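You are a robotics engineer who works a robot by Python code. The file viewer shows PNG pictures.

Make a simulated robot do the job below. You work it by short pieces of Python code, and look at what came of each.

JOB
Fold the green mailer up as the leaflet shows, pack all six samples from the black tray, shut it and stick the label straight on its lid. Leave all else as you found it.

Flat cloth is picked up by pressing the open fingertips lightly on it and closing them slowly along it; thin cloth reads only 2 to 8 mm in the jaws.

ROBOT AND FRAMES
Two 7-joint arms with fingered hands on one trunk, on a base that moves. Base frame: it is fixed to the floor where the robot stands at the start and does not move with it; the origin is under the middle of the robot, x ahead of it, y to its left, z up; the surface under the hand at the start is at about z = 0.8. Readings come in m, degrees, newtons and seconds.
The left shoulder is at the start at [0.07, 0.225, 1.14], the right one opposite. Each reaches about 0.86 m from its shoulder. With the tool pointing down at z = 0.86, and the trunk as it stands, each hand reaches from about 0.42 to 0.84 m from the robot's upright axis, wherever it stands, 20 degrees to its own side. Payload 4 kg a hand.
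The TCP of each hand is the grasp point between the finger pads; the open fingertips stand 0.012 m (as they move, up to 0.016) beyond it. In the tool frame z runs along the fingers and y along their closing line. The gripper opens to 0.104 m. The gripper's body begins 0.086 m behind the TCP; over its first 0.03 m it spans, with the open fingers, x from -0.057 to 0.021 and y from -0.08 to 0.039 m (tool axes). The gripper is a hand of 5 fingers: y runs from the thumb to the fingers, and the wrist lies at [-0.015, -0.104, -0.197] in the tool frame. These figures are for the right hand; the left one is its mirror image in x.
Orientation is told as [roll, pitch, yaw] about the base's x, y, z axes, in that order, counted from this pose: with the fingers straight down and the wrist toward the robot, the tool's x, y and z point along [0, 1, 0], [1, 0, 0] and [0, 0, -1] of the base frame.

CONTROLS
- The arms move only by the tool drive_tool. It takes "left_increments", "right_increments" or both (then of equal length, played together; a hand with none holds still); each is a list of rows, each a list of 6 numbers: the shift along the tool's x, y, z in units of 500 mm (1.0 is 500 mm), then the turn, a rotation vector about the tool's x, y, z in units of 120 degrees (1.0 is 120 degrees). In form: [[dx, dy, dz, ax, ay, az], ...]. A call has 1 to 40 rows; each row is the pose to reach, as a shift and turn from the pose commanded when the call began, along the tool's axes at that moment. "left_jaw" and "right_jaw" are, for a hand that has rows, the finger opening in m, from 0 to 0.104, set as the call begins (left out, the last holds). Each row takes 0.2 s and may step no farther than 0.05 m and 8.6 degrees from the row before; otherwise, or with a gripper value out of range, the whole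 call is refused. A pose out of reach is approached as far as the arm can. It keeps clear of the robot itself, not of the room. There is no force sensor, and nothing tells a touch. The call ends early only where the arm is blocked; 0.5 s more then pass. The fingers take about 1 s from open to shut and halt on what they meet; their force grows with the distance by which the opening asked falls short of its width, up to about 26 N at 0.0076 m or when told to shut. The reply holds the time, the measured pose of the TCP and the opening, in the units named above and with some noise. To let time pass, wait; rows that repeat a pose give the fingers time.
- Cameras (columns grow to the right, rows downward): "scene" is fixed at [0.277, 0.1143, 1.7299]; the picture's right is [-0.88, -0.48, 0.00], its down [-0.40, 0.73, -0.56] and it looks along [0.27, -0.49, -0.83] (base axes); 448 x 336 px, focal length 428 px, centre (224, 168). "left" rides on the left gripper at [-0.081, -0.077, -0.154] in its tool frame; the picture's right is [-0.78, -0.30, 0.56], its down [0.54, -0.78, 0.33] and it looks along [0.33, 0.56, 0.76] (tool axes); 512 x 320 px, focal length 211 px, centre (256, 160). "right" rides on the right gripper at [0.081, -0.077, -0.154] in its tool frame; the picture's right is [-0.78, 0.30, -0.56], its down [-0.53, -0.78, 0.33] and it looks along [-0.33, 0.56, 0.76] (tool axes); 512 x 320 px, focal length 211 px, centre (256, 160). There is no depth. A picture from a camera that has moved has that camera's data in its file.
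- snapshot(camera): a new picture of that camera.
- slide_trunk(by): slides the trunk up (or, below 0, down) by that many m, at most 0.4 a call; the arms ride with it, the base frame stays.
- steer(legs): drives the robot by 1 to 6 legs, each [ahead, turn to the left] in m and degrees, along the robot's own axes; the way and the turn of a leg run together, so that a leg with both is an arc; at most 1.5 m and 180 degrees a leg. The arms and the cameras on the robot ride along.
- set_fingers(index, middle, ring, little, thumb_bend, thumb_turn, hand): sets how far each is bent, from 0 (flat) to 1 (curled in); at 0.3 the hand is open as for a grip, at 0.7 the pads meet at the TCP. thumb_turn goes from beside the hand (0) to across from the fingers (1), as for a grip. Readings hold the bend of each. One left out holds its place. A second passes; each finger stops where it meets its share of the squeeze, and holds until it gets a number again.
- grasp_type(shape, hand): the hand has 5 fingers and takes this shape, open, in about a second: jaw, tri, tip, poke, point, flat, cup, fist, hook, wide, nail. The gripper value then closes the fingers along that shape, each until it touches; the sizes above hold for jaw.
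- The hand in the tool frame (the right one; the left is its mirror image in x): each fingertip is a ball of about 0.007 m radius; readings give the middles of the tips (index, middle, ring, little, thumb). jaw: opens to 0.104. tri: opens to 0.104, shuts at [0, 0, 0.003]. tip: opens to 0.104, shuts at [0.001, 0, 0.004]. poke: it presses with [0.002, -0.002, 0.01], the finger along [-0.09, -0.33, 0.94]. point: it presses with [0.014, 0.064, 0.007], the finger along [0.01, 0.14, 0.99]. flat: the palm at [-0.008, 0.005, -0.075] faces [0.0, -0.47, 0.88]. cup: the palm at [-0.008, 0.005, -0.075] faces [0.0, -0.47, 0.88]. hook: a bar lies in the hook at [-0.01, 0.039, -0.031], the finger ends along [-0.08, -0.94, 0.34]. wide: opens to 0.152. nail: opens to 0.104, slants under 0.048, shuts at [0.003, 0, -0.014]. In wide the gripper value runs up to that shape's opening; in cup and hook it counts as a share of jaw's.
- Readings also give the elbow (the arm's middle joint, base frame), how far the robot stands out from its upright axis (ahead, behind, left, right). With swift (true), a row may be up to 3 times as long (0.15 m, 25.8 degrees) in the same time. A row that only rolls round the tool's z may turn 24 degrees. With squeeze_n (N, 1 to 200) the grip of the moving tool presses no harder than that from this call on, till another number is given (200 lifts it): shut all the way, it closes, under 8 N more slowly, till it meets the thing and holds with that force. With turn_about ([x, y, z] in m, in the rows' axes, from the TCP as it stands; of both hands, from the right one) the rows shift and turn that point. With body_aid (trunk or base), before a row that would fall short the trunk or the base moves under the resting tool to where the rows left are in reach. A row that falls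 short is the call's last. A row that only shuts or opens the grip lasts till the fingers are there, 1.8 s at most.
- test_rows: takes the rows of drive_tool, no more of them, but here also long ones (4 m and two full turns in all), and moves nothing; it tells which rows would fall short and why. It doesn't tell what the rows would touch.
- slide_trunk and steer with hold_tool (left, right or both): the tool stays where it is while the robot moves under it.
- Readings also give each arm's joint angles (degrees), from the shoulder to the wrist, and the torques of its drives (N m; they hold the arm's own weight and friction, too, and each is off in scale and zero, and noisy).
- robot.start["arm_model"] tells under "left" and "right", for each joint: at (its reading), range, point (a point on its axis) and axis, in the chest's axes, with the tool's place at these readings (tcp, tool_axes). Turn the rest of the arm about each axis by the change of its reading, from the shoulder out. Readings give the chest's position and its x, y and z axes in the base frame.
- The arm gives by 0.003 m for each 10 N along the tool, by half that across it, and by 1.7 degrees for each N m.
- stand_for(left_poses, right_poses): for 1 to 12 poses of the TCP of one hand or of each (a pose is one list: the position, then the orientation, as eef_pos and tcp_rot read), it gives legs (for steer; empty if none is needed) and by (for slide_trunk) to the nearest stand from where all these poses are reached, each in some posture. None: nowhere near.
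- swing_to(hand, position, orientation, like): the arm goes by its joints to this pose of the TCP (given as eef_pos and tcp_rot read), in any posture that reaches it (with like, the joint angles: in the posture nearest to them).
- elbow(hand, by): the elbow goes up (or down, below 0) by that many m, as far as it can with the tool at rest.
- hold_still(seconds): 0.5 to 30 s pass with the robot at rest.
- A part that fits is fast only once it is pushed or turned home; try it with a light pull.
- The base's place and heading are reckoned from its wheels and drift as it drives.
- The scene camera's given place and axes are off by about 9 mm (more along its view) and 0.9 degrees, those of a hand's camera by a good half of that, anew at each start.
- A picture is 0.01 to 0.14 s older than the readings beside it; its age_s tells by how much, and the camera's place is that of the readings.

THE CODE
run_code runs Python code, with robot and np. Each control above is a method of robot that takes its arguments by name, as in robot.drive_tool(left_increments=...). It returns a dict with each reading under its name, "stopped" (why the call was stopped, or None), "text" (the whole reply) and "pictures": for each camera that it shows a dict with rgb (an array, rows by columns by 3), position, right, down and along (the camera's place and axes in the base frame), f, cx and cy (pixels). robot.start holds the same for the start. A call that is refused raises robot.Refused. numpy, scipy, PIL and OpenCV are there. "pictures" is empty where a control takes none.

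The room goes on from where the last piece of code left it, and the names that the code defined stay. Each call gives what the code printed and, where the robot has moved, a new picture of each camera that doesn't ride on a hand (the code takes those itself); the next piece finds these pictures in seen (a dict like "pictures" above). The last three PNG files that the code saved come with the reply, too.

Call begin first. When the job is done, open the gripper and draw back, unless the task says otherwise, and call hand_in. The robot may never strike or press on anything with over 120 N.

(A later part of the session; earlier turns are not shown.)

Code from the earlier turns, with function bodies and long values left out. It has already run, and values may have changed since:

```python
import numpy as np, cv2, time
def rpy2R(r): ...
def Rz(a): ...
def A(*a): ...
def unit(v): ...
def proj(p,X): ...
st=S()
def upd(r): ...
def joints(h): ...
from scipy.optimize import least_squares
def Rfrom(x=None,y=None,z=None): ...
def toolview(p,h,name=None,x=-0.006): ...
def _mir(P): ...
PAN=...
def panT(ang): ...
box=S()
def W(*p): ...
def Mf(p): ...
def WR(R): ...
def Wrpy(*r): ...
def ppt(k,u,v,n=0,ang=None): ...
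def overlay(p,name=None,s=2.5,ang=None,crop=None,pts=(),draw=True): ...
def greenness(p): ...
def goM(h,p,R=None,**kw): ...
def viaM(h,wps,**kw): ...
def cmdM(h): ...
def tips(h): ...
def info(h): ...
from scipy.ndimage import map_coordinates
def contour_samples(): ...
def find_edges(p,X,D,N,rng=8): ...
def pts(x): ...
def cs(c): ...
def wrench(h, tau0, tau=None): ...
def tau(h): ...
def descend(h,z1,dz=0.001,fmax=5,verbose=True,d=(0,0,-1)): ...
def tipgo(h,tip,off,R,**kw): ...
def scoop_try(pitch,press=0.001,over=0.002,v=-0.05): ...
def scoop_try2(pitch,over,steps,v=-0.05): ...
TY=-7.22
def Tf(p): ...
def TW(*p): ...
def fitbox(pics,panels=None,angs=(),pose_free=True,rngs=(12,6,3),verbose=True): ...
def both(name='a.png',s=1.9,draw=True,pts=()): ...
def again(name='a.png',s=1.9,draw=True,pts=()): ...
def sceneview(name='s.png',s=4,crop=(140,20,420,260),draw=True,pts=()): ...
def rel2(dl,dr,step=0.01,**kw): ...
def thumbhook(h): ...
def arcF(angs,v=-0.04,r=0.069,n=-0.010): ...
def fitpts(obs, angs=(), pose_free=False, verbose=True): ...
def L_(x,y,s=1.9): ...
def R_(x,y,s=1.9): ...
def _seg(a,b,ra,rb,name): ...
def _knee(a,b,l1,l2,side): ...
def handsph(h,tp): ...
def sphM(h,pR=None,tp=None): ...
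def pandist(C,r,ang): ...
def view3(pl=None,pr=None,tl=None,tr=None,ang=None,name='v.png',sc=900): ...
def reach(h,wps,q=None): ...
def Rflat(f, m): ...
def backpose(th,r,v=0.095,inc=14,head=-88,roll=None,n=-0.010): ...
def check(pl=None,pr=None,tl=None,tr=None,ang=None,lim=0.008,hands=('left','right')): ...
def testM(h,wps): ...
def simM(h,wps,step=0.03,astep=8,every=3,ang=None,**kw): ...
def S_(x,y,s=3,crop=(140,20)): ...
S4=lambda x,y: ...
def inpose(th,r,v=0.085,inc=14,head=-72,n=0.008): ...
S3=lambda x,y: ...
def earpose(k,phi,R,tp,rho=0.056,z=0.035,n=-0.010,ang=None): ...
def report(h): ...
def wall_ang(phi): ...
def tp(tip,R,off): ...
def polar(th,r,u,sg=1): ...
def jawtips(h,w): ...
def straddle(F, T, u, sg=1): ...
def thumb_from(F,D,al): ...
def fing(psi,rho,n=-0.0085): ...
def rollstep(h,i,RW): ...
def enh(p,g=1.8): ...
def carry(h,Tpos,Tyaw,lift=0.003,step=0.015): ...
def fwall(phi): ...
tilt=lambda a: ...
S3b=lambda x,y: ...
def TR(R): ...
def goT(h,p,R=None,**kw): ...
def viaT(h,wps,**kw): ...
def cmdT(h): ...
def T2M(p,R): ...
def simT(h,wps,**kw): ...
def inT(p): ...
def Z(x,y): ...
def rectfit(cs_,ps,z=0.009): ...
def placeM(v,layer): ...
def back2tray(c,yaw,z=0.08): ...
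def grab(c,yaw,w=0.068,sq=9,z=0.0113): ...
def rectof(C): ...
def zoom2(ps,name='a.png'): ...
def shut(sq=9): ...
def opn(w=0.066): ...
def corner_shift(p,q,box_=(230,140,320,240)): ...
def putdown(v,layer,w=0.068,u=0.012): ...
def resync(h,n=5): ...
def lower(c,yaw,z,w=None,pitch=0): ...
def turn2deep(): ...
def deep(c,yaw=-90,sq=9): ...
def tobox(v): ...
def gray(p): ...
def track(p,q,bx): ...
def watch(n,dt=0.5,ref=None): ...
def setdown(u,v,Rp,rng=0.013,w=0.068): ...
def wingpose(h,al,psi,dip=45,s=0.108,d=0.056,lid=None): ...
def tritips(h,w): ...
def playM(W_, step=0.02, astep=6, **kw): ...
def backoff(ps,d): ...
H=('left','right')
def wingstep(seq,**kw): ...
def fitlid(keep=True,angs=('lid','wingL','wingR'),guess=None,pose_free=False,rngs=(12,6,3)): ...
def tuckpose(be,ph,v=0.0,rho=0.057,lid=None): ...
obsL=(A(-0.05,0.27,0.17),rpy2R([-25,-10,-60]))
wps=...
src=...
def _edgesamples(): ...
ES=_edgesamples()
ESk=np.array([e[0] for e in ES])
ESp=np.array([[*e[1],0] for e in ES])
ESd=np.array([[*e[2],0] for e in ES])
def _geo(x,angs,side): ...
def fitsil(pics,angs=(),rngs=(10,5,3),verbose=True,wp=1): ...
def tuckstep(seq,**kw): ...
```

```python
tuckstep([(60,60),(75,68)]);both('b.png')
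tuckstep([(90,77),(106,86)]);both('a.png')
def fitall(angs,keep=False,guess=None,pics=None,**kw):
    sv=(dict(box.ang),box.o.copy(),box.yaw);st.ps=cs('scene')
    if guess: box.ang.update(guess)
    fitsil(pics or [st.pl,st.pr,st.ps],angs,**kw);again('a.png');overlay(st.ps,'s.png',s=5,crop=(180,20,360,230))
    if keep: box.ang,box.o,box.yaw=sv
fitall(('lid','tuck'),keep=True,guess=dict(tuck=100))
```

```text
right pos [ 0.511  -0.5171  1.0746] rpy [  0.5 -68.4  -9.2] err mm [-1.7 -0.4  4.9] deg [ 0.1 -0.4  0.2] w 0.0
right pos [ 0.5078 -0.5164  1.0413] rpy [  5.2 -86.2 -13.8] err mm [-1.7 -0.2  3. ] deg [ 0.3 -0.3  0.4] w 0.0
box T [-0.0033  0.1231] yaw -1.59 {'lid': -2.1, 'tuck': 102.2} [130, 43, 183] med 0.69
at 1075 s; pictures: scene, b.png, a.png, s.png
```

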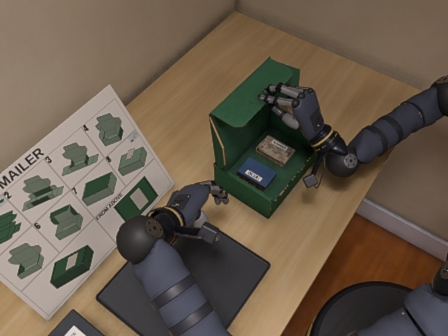

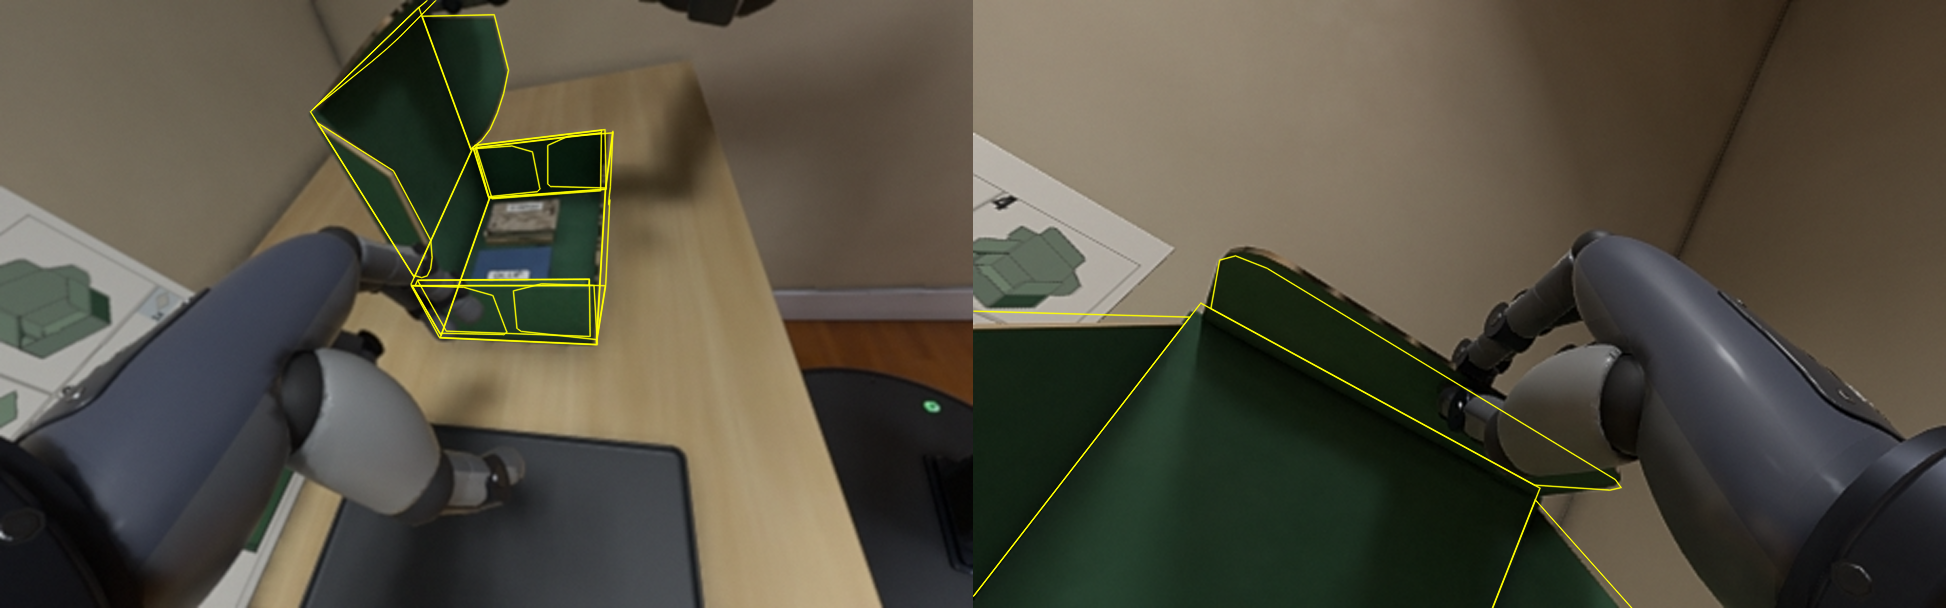

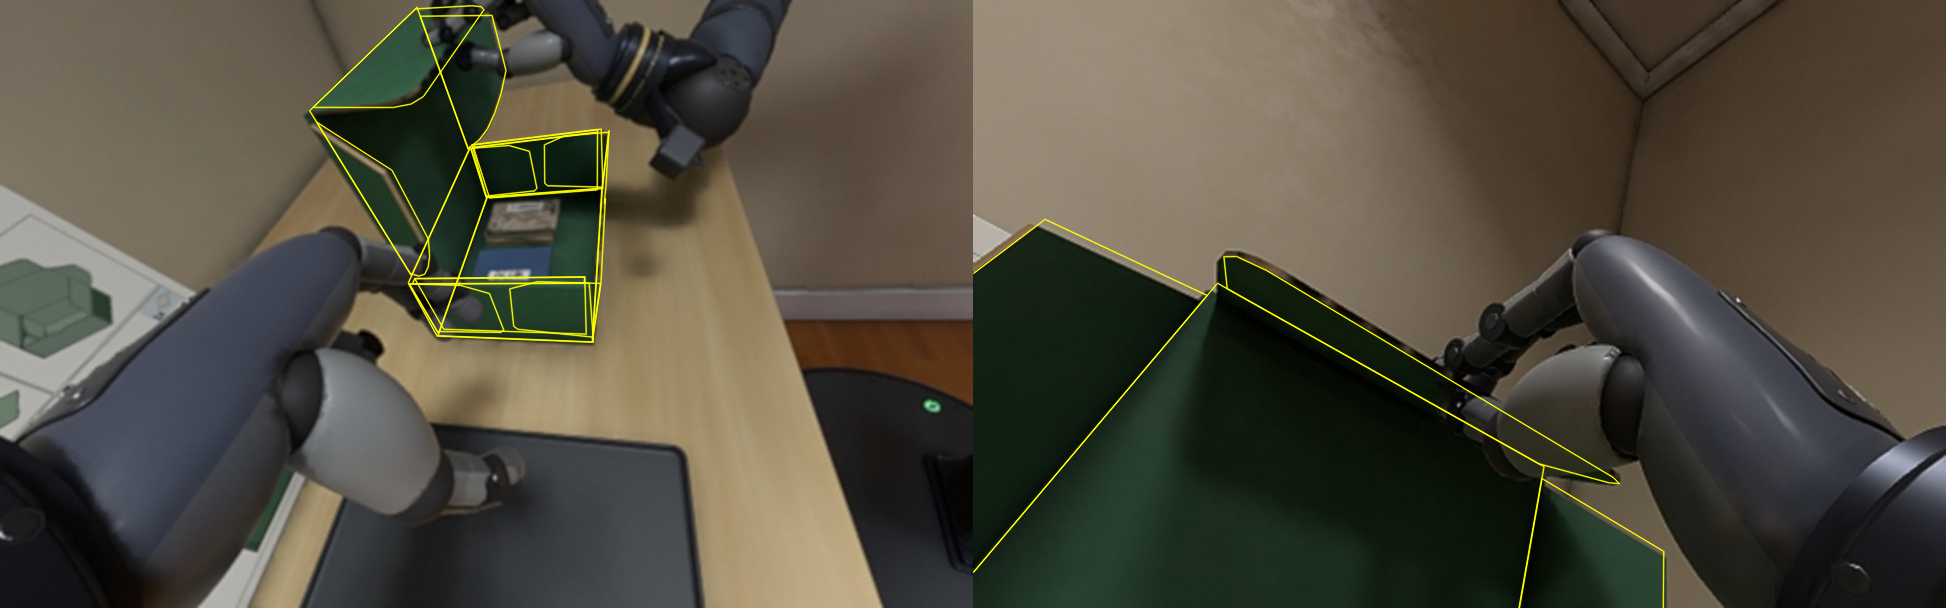

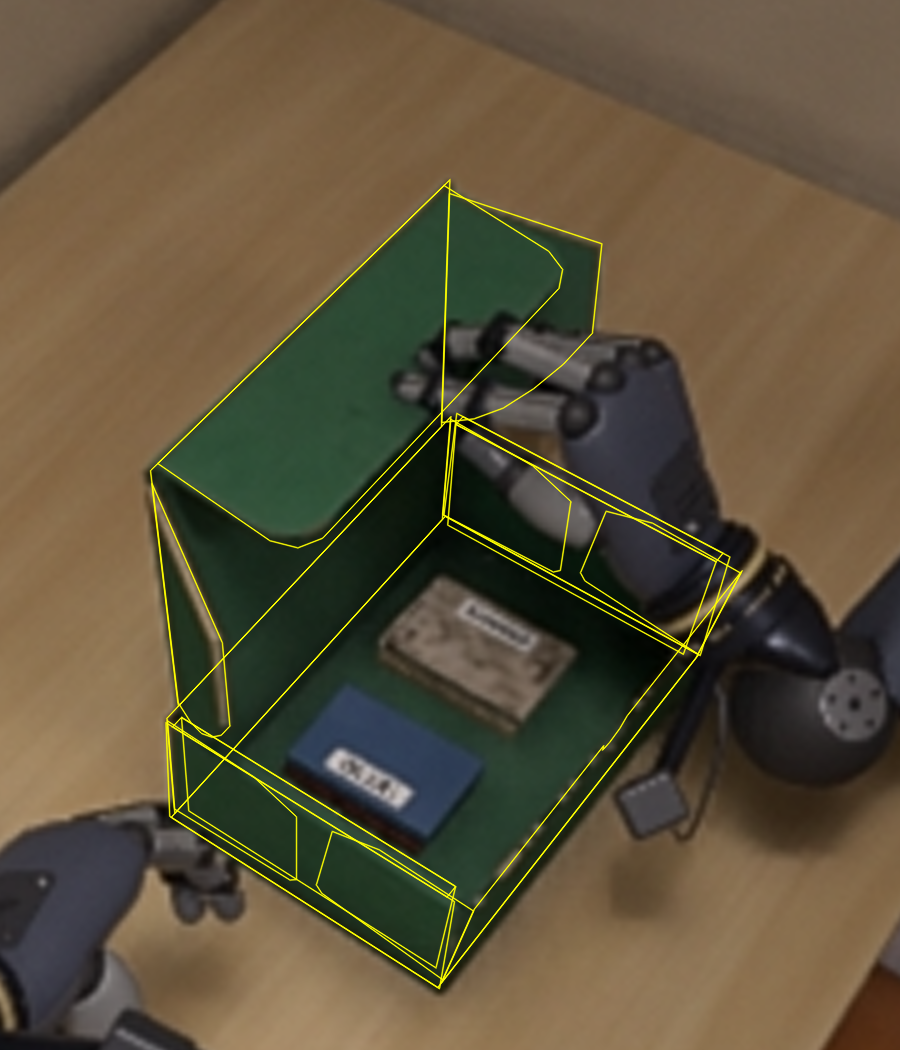

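```python
tuckstep([(90,77),(74,68)],quiet=True)
goM('right',*cmdM('right'),jaw=0.04,quiet=True);upd(robot.hold_still(seconds=0.7))
viaM('right',[backoff(tuckpose(70,66),0.06)],step=0.015)
viaM('right',[(A(-0.06,-0.1,0.28),rpy2R([25,-40,10])),(A(-0.02,-0.24,0.23),wingpose('right',0,0,25)[1])],step=0.03,astep=8,jaw=0.0)
both('a.png',draw=False)
fitall(('back','lid','tuck','wingL','wingR'),guess=dict(tuck=65))
def guidepose(h,al,th,psi=-8,dip=25,s=0.116,d=0.040):
    sg=1 if h=='left' else -1;k='wingL' if sg>0 else 'wingR'
    a=dict(box.ang,lid=th+90-box.ang['back']);a[k]=al
    X=ppt(k,0.164+s,sg*(0.115+d),-0.003,a);n=unit(ppt(k,0.164+s,sg*(0.115+d),-0.013,a)-X)
    R=wingpose(h,0,psi,dip)[1];t=tritips(h,0.0)[[0,1,4]]@R.T
    off=-(t.mean(0));off=off+n*(0.0065-((t+off)@n).min())
    return X+off,R
GS=[(58,-4),(80,-4),(99,-3),(99,15),(99,30),(99,45),(99,57)]
out={h:reach(h,[guidepose(h,*g) for g in GS]) for h in H}
for i,(al,th) in enumerate(GS):
    a=dict(box.ang,wingL=al,wingR=al,lid=th+90-box.ang['back'])
    print(al,th,guidepose('left',al,th)[0],*[str(np.round(out[h][i][0]))+('E' if out[h][i][1]>1e-3 else '')+str(np.round(out[h][i][2],2)) for h in out])
    print('     ',check(guidepose('left',al,th),guidepose('right',al,th),tritips('left',0.0),tritips('right',0.0),ang=a,lim=0.006))
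```

```text
right pos [ 0.4618 -0.5109  1.0977] rpy [  0.  -66.1  -8.8] err mm [ 1.3 -2.4 -1.1] deg [-0.  -0.1  0.2] w 0.0408
right pos [ 0.4148 -0.7461  1.0343] rpy [65.4  0.2 -8.7] err mm [ 0.1 -1.9 -0.1] deg [0.4 0.1 0.3] w 0.0
  !! right elbow T [-0.4445 -0.3643  0.3268]
box T [-0.0054  0.1259] yaw -1.86 {'back': 88.6, 'lid': -2.1, 'tuck': 63.4, 'wingL': 50.3, 'wingR': 59.7} [144, 87, 208] med 0.54
58 -4 [0.0636 0.1508 0.2011] [ 27.  44. -15.  94.  93. -51.  30.][-0.28  0.59  0.19] [ 67.  41. -72.  71. 136. -42.   3.][-0.33 -0.3   0.29]
      LR 270(iT,iT) | l-wingL:tT-1,iT+1,t2+2 | r-wingR:tT-1,iT+1,t2+2
80 -4 [0.0536 0.1388 0.2018] [ 25.  45. -16.  97.  91. -49.  33.][-0.29  0.59  0.19] [ 67.  42. -73.  75. 135. -39.   5.][-0.34 -0.3   0.3 ]
      LR 247(iT,iT) | l-wingL:iT-1,tT+4,i2+4 | r-wingR:iT-1,tT+4,i2+4
99 -3 [0.0468 0.127  0.2016] [ 25.  44. -17.  99.  89. -48.  36.][-0.29  0.59  0.18] [ 67.  42. -74.  78. 134. -36.   7.][-0.34 -0.3   0.3 ]
      LR 223(iT,iT) | l-wingL:iT-1,i2+4 | r-wingR:iT-1,i2+4
99 15 [0.012  0.1273 0.1847] [ 17.  47. -15. 106.  88. -45.  37.][-0.32  0.61  0.18] [ 63.  47. -74.  86. 134. -32.   7.][-0.37 -0.32  0.29]
      LR 223(iT,iT) | l-wingL:iT+0,i2+4 | r-wingR:iT+0,i2+4
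99 30 [-0.0118  0.1275  0.163 ] [ 11.  48. -13. 109.  88. -42.  35.][-0.34  0.61  0.17] [ 59.  50. -74.  91. 134. -30.   4.][-0.38 -0.33  0.28]
      LR 224(iT,iT) | l-wingL:iT-1,i2+3 | r-wingR:iT-1,i2+3
99 45 [-0.0292  0.1277  0.1359] [  5.  47. -13. 110.  89. -39.  31.][-0.36  0.62  0.17] [ 55.  51. -73.  92. 135. -28.   0.][-0.4  -0.33  0.27]
      LR 224(iT,iT) | l-wingL:iT-1,i2+3 | r-wingR:iT-1,i2+3
99 57 [-0.0376  0.1277  0.1115] [  2.  46. -13. 109.  90. -37.  27.][-0.38  0.61  0.16] [ 51.  50. -71.  91. 136. -28.  -4.][-0.4  -0.32  0.25]
      LR 224(iT,iT) | l-wingL:iT-1,i2+3 | r-wingR:iT-1,i2+3
at 1084 s; pictures: scene, a.png, s.png
```

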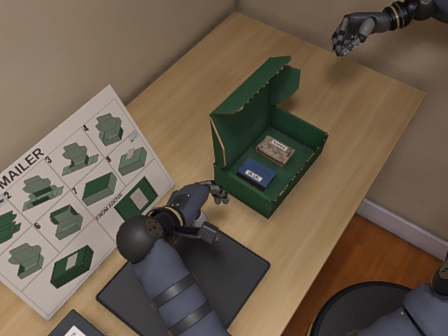

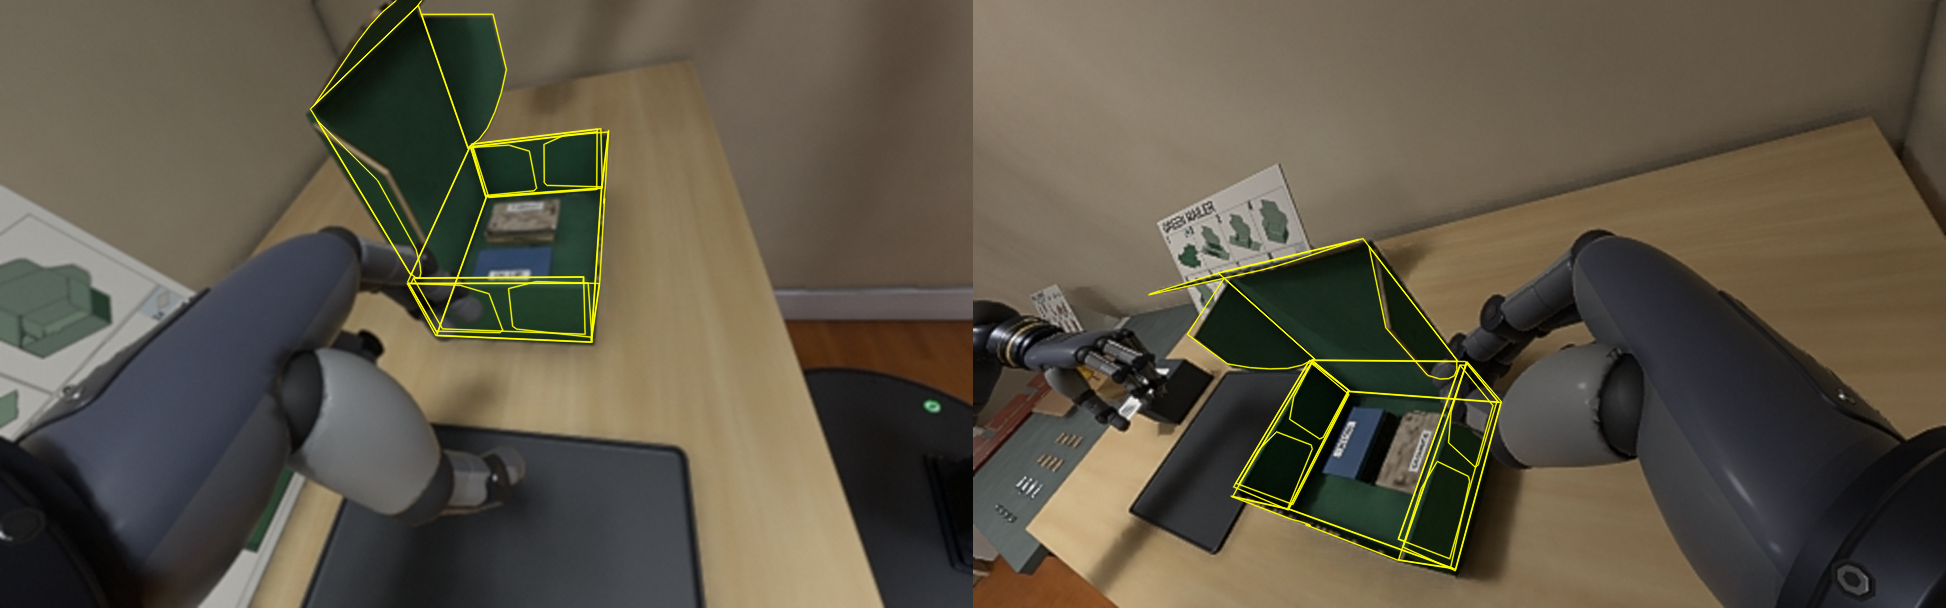

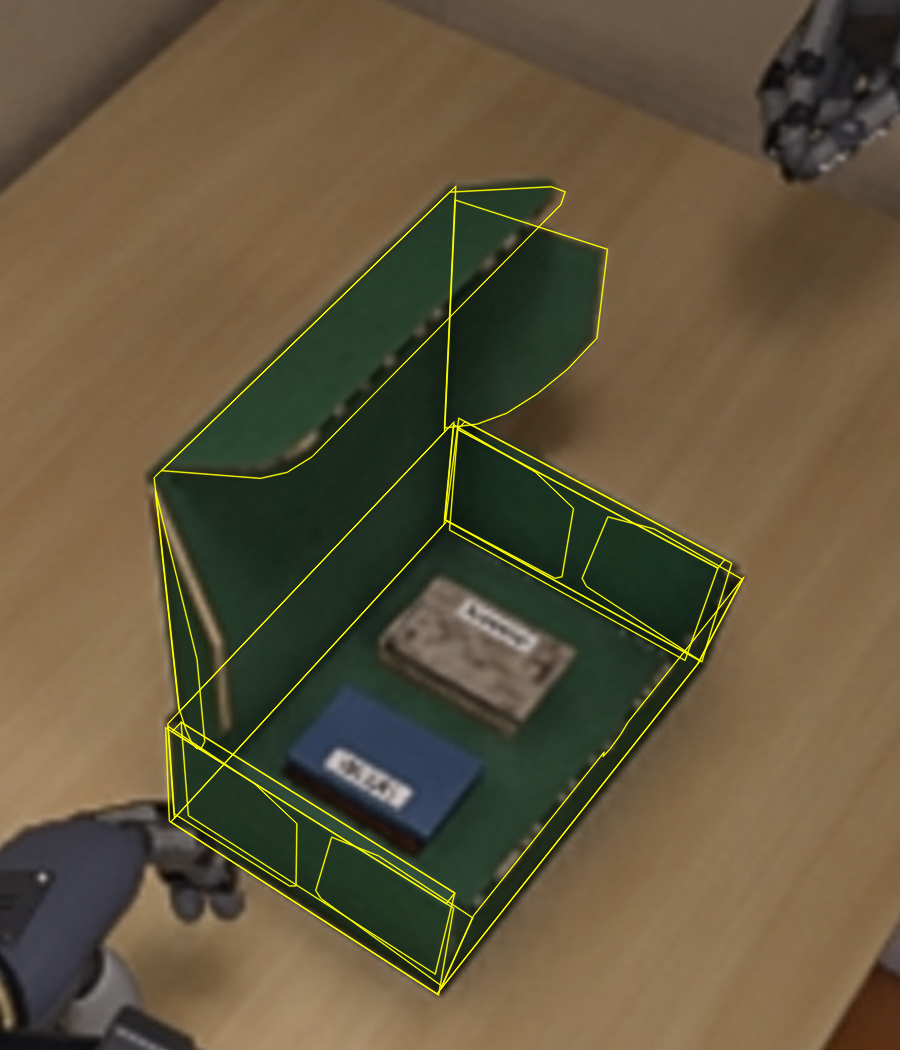

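```python
box.ang.update(wingL=60,wingR=61,tuck=60)
print(Tf(st.r['right_elbow']),joints('right'),tau('right'),st.r['stands out'])
r=upd(robot.elbow(hand='right',by=-0.04));print(r['stopped'],Tf(st.r['right_elbow']),joints('right'),tau('right'))
r=upd(robot.elbow(hand='right',by=-0.12));print(r['stopped'],Tf(st.r['right_elbow']),joints('right'),tau('right'));report('right')
```

```text
[-0.4445 -0.3643  0.3268] [ 63.   64.4 -70.2  92.9 140.1 -35.5   5.9] [13.76  3.87  7.82  1.6   0.52  0.4  -0.17] [0.629, 0.27, 0.566, 0.585]
None [-0.4486 -0.356   0.2882] [ 49.   60.8 -50.3  93.1 125.9 -41.1  14.9] [13.81  5.81  7.61  2.74  0.72  0.61 -0.25]
None [-0.4212 -0.2668  0.1679] [ 29.   34.8  -5.   93.1  91.  -70.2  26.4] [14.15  6.58  4.56  4.88  0.76  0.66 -0.18]
right pos [ 0.4153 -0.7443  1.0359] rpy [65.2  0.1 -8.8] err mm [ 0.6 -0.1  1.5] deg [0.2 0.1 0.2] w 0.0
at 1087 s; pictures: scene
```

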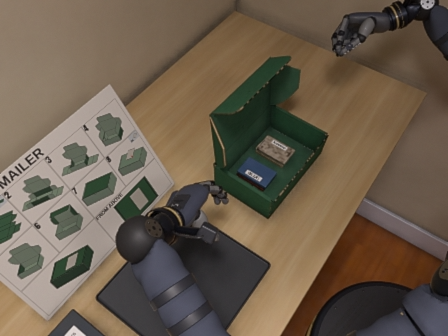

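```python
box.o=TW(-0.005,0.1245,0)
def gstep(seq,step=0.008,**kw):
    ok=playM({h:[guidepose(h,*g) for g in seq] for h in H},step=step,**kw)
    box.ang.update(wingL=min(seq[-1][0],95),wingR=min(seq[-1][0],95),lid=seq[-1][1]+90-box.ang['back']);return ok
pre={h:(guidepose(h,58,-4)[0]+A(0.005,0.035*(1 if h=='left' else -1),0.005),guidepose(h,58,-4)[1]) for h in H}
simM('left',[(A(-0.01,0.26,0.2),pre['left'][1]),pre['left']],every=4)
playM({'left':[(A(-0.01,0.26,0.2),pre['left'][1]),pre['left']],'right':[(A(0.03,-0.23,0.215),pre['right'][1]),pre['right']]},step=0.025,astep=7,left_jaw=0.0,right_jaw=0.0,squeeze_n=8)
T0={h:tau(h) for h in H}
gstep([(58,-4),(70,-4),(84,-4),(100,-3)])
for h in H: print(wrench(h,T0[h]),Mf(tips(h))[[0,1,4]])
both('a.png');sceneview('s.png',s=5,crop=(180,20,360,230),draw=False)
```

```text
0 [ 24.  55.  -7.  92. 108. -84. -26.]  [-0.31  0.64  0.23] LR 455(iT,iT)
4 [ 12.  55.   1.  94. 112. -69.  -3.]  [-0.34  0.65  0.21] LR 460(iT,iT)
8 [  9.  55.  -0.  99. 108. -53.  20.]  [-0.35  0.65  0.21] LR 452(iT,iT)
11 [ 27.  48. -15.  91.  99. -52.  25.]  [-0.29  0.6   0.2 ] LR 410(iT,iT)
left pos [ 0.5697 -0.3352  1.01  ] rpy [-65.   -0.4 -17.1] err mm [-2.   3.5 -0.5] deg [-0.1 -0.4 -0. ] w 0.0
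right pos [ 0.5136 -0.7069  1.0085] rpy [65.2 -0.1 -1.4] err mm [ 0.6 -1.2 -2. ] deg [ 0.2 -0.1 -0.3] w 0.0
left pos [ 0.5406 -0.3911  1.0064] rpy [-65.   -0.4 -17. ] err mm [0.  2.9 0.4] deg [-0.1 -0.4  0.1] w 0.0
right pos [ 0.5019 -0.6457  1.0061] rpy [65.2 -0.1 -1.5] err mm [ 1.2 -2.3  0.1] deg [ 0.2 -0.1 -0.4] w 0.0
[-1.2293  4.3518  0.6775] [[0.047  0.123  0.208 ]
 [0.0481 0.1293 0.1917]
 [0.0416 0.1283 0.2009]]
[-1.1837 -4.2606  0.5789] [[ 0.05   -0.1216  0.2075]
 [ 0.0486 -0.1288  0.1919]
 [ 0.0437 -0.1272  0.201 ]]
at 1093 s; pictures: scene, a.png, s.png
```

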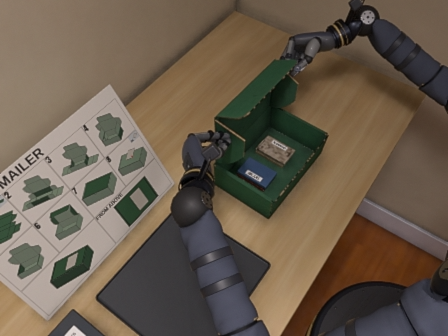

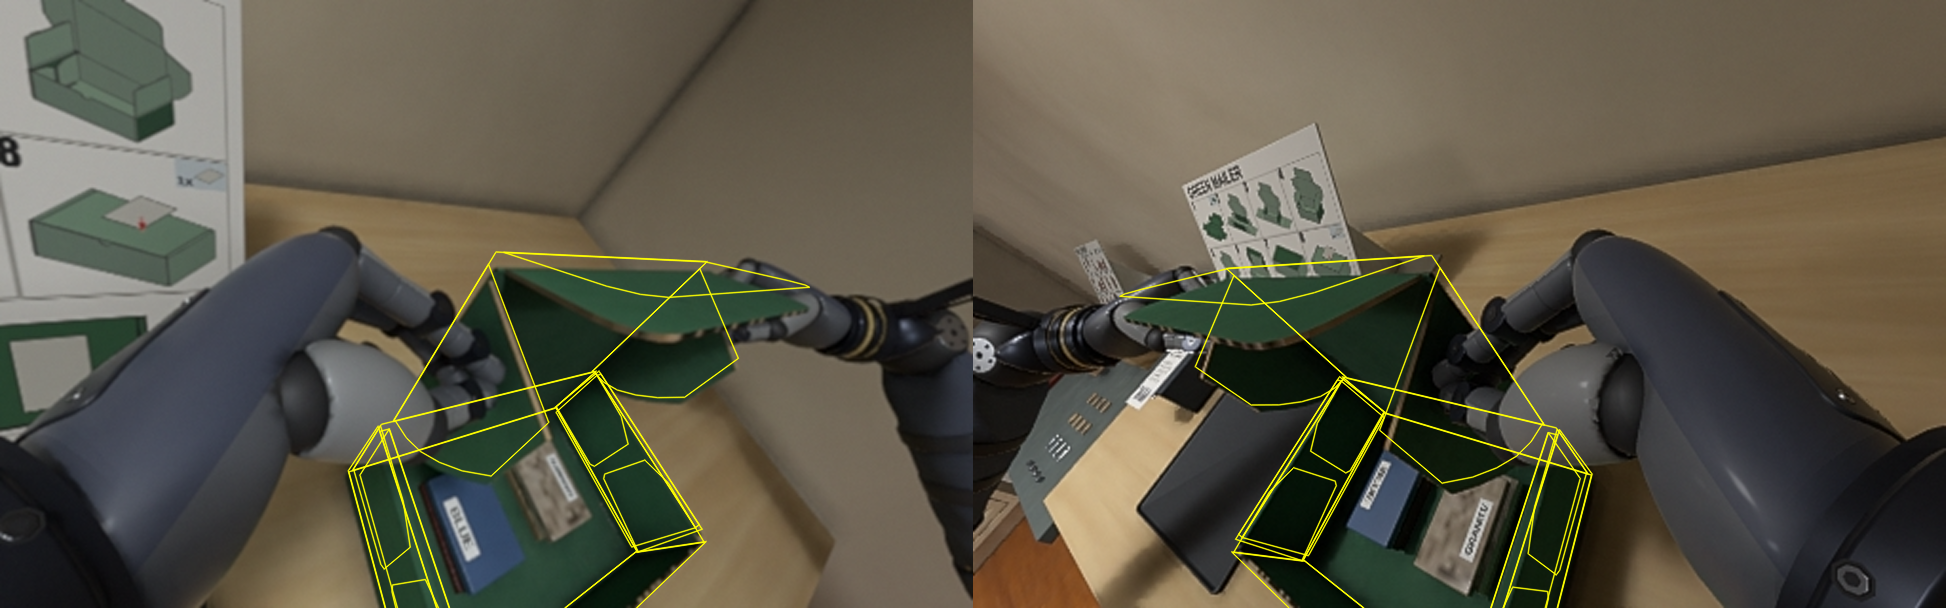

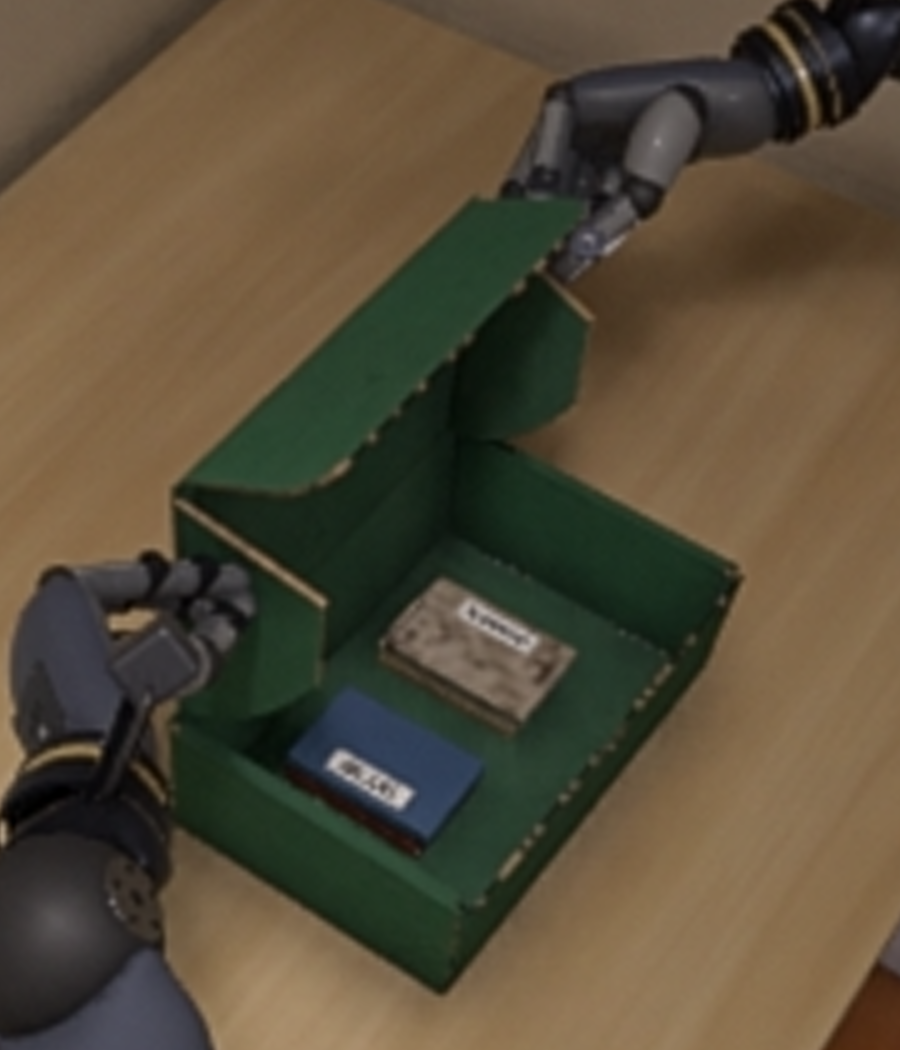

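```python
gstep([(101,8),(101,18),(101,28)])
for h in H: print(wrench(h,T0[h]))
both('b.png',draw=False);fitall(('lid','tuck'),keep=True,guess=dict(lid=34))
```

```text
left pos [ 0.4831 -0.3833  0.9718] rpy [-65.   -0.4 -17.1] err mm [-2.3  1.9  1.3] deg [-0.1 -0.4 -0. ] w 0.0
right pos [ 0.4473 -0.6351  0.9711] rpy [65.2 -0.2 -1.4] err mm [ 1.8 -0.5  0.6] deg [ 0.2 -0.2 -0.3] w 0.0
[-2.2353  0.3473  1.7956]
[-0.8734 -0.3852  0.9438]
box T [-0.0032  0.126 ] yaw -1.9 {'lid': 29.7, 'tuck': 60.0} [52, 29, 80] med 1.15
at 1096 s; pictures: scene, b.png, a.png, s.png
```

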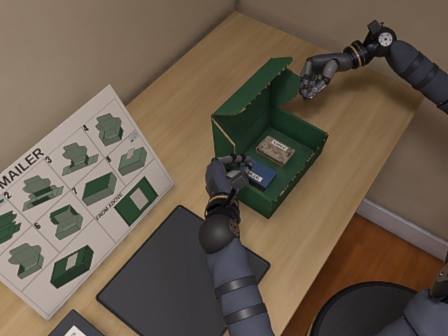

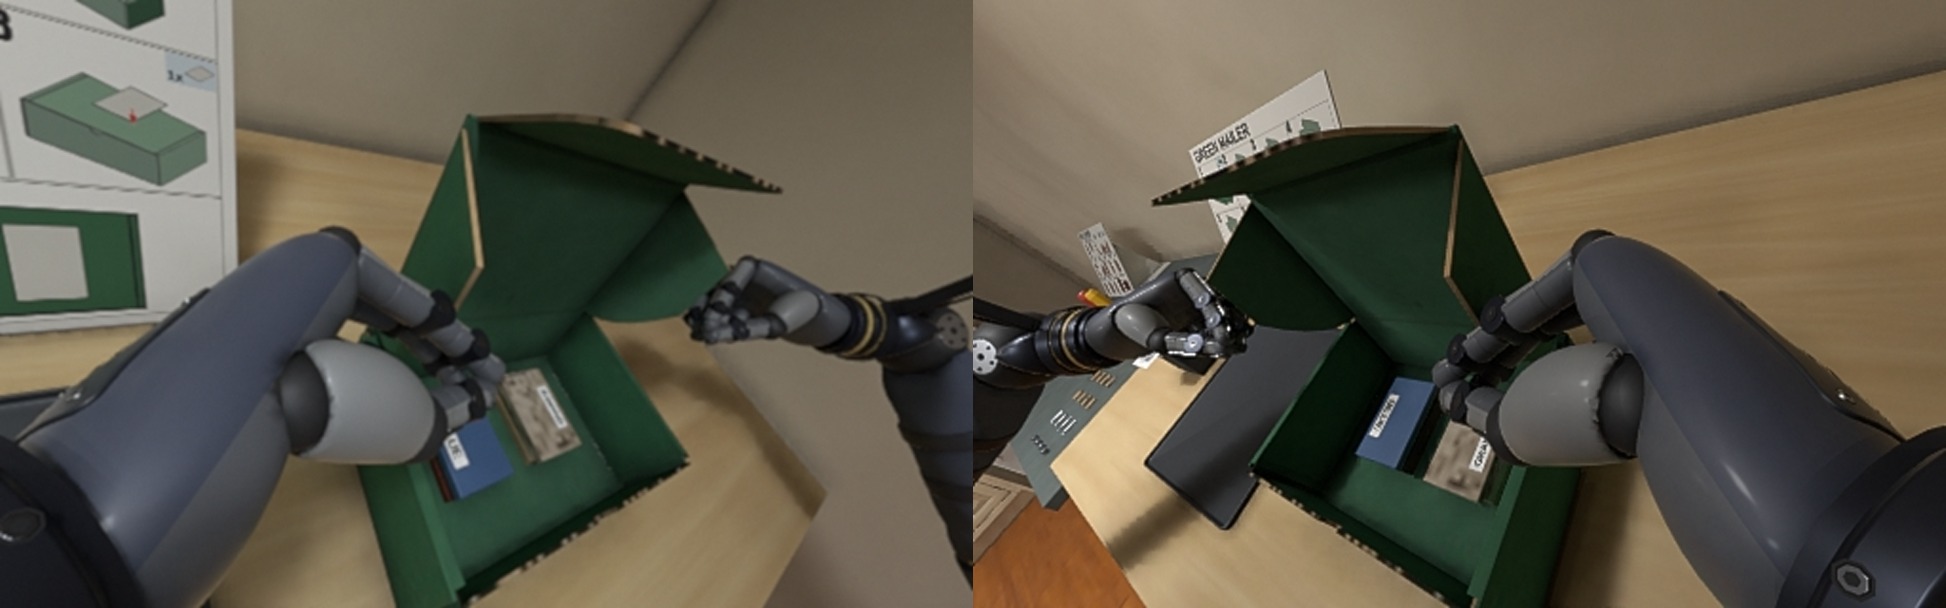

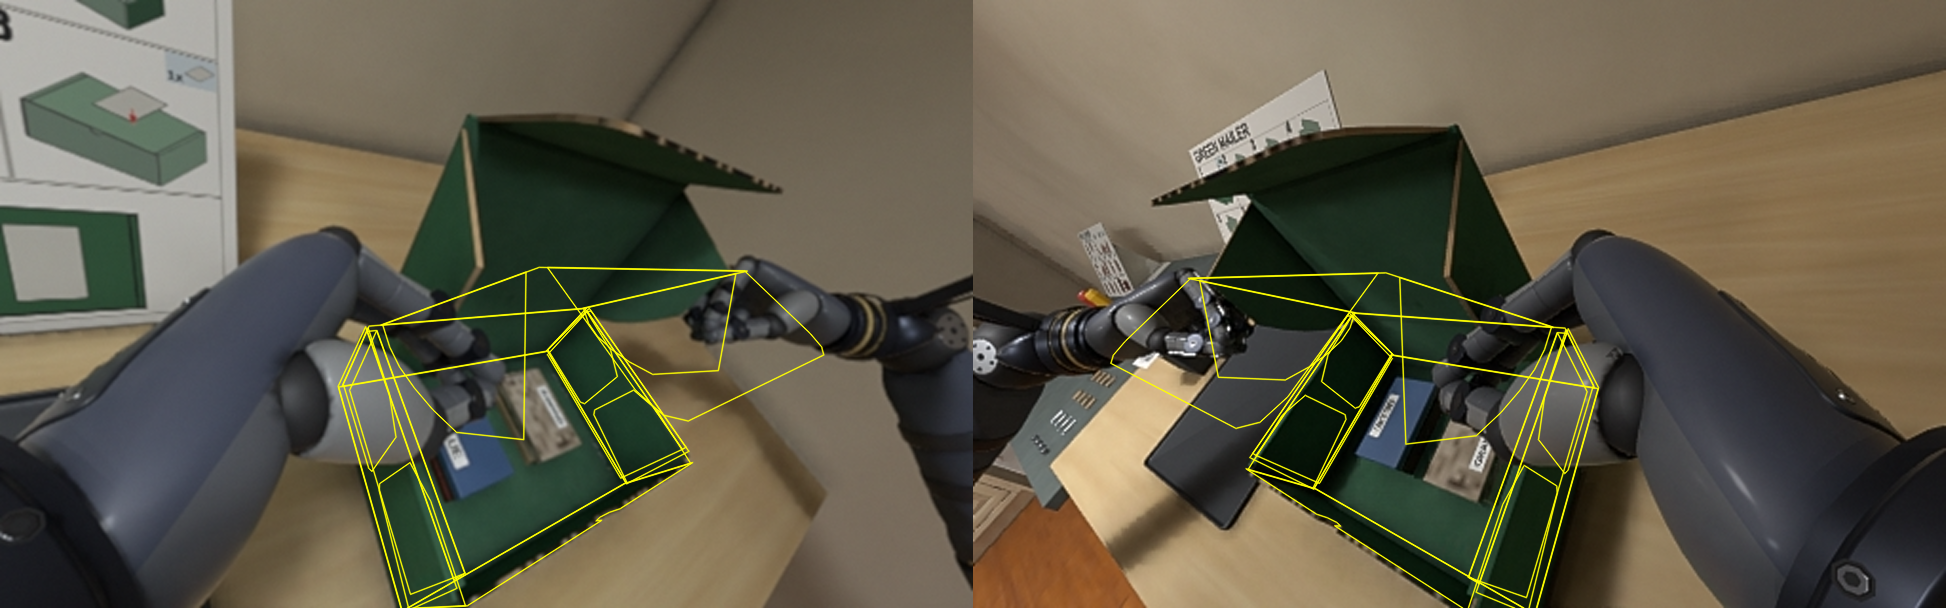

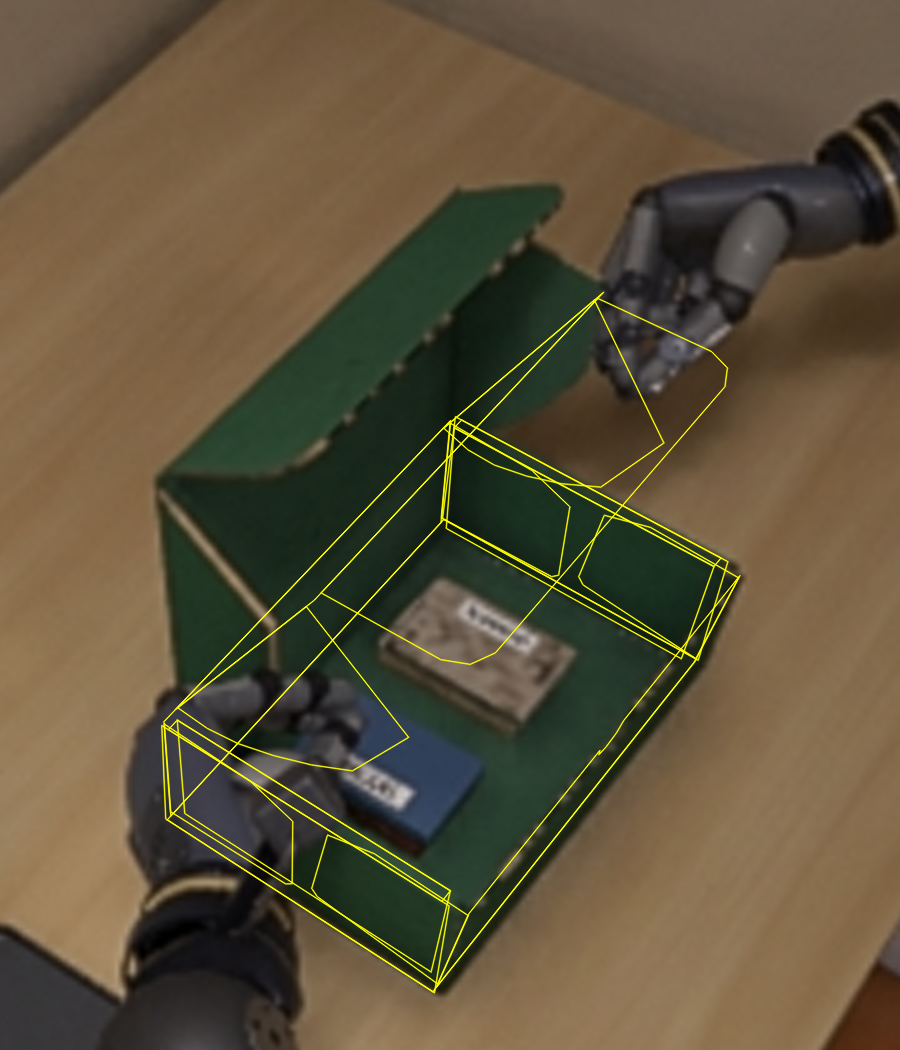

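```python
playM({h:[(cmdM(h)[0]+A(0,0.07*(1 if h=='left' else -1),0.02),cmdM(h)[1])] for h in H},step=0.02,quiet=True)
box.ang.update(lid=0,wingL=70,wingR=70)
both('a.png',draw=False);fitall(('back','lid','tuck','wingR'))
def cornerpose(h,th,out=0.0,nb=0.0,dip=25,s=0.115,T=(-0.035,0.1185),F=(0.0095,0.098)):
    sg=1 if h=='left' else -1;a=dict(box.ang,lid=th+90-box.ang['back'])
    P=lambda n,v:ppt('lid',0.164+s,sg*(v+out),-(n+nb),a)
    Tt,Ff=P(*T),P(*F);y=unit(Ff-Tt);es=unit(ppt('lid',1,0,0,a)-ppt('lid',0,0,0,a))
    zi=np.cross(y,es);zi*=-np.sign(zi[1])*sg;z=zi*np.cos(np.radians(dip))-es*np.sin(np.radians(dip))
    R=Rfrom(y=y,z=z);return (Tt+Ff)/2-0.0035*R[:,2],R
wC=np.hypot(0.0445,0.0205)-0.015;print(wC)
CSq=[(0,0.06,0.008,70),(0,0.02,0.008,70),(0,0,0.006,96),(15,0,0,96),(30,0,0,96),(45,0,0,96),(57,0,0,96)]
out={h:reach(h,[cornerpose(h,*g[:3]) for g in CSq]) for h in H}
for i,g in enumerate(CSq):
    a=dict(box.ang,wingL=g[3],wingR=g[3],lid=g[0]+90-box.ang['back'])
    print(g,*[str(np.round(out[h][i][0]))+('E' if out[h][i][1]>1e-3 else '')+str(np.round(out[h][i][2],2)) for h in out])
    print('     ',check(cornerpose('left',*g[:3]),cornerpose('right',*g[:3]),tritips('left',wC),tritips('right',wC),ang=a,lim=0.006))
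```

```text
box T [-0.0038  0.1261] yaw -1.68 {'back': 89.3, 'lid': -1.2, 'tuck': 63.5, 'wingR': 65.9} [148, 86, 215] med 0.91
0.03399489769353539
(0, 0.06, 0.008, 70) [ 42.  41. -22.  70. 109. -70.   6.][-0.23  0.56  0.22] [ 65.  14. -22.  29.  95. -87. -13.][-0.25 -0.18  0.28]
      LR 294(iT,iT)
(0, 0.02, 0.008, 70) [ 42.  38. -24.  73. 107. -67.  10.][-0.23  0.55  0.21] [ 62.  12. -22.  37.  95. -83.  -7.][-0.26 -0.17  0.26]
      LR 214(iT,iT) | l-lid:iT+5 | l-wingL:tT+3 | r-lid:iT+5 | r-wingR:tT+3
(0, 0, 0.006, 96) [ 42.  37. -25.  74. 105. -65.  11.][-0.22  0.54  0.21] [ 60.  11. -23.  41.  94. -82.  -4.][-0.26 -0.16  0.25]
      LR 174(iT,iT) | l-lid:iT+3,i2+6 | l-wingL:tT-3,t2+3 | r-lid:iT+3,i2+6 | r-wingR:tT-3,t2+3
(15, 0, 0, 96) [ 31.  40. -20.  88. 105. -55.   1.][-0.27  0.57  0.18] [ 47.  16. -19.  63.  95. -76. -10.][-0.31 -0.18  0.19]
      LR 174(iT,iT) | l-lid:iT-3,i2+0,mT+0,m2+5 | l-wingL:tT-2,t2+4 | r-lid:iT-3,i2+0,mT+0,m2+5 | r-wingR:tT-2,t2+4
(30, 0, 0, 96) [ 20.  40. -15.  97. 106. -49. -14.][-0.31  0.57  0.16] [ 37.  17. -15.  75.  97. -71. -23.][-0.35 -0.18  0.15]
      LR 174(iT,iT) | l-lid:iT-3,i2+0,mT+0,m2+5 | l-wingL:tT-2,t2+4 | r-lid:iT-3,i2+0,mT+0,m2+5 | r-wingR:tT-2,t2+4
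(45, 0, 0, 96) [ 11.  36.  -9. 101. 109. -46. -35.][-0.35  0.57  0.13] [ 29.  17. -11.  80. 100. -69. -40.][-0.38 -0.17  0.12]
      LR 174(iT,iT) | l-lid:iT-3,i2+0,mT+0,m2+5 | l-wingL:tT-2,t2+4 | r-lid:iT-3,i2+0,mT+0,m2+5 | r-wingR:tT-2,t2+4
(57, 0, 0, 96) [  5.  31.  -4. 101. 112. -48. -55.][-0.38  0.55  0.11] [ 24.  15.  -8.  81. 104. -69. -56.][-0.41 -0.16  0.11]
      LR 174(iT,iT) | l-lid:iT-3,i2+0,mT+0,m2+5 | l-wingL:tT-2,t2+4 | r-lid:iT-3,i2+0,mT+0,m2+5 | r-wingR:tT-2,t2+4
at 1097 s; pictures: scene, a.png, s.png
```

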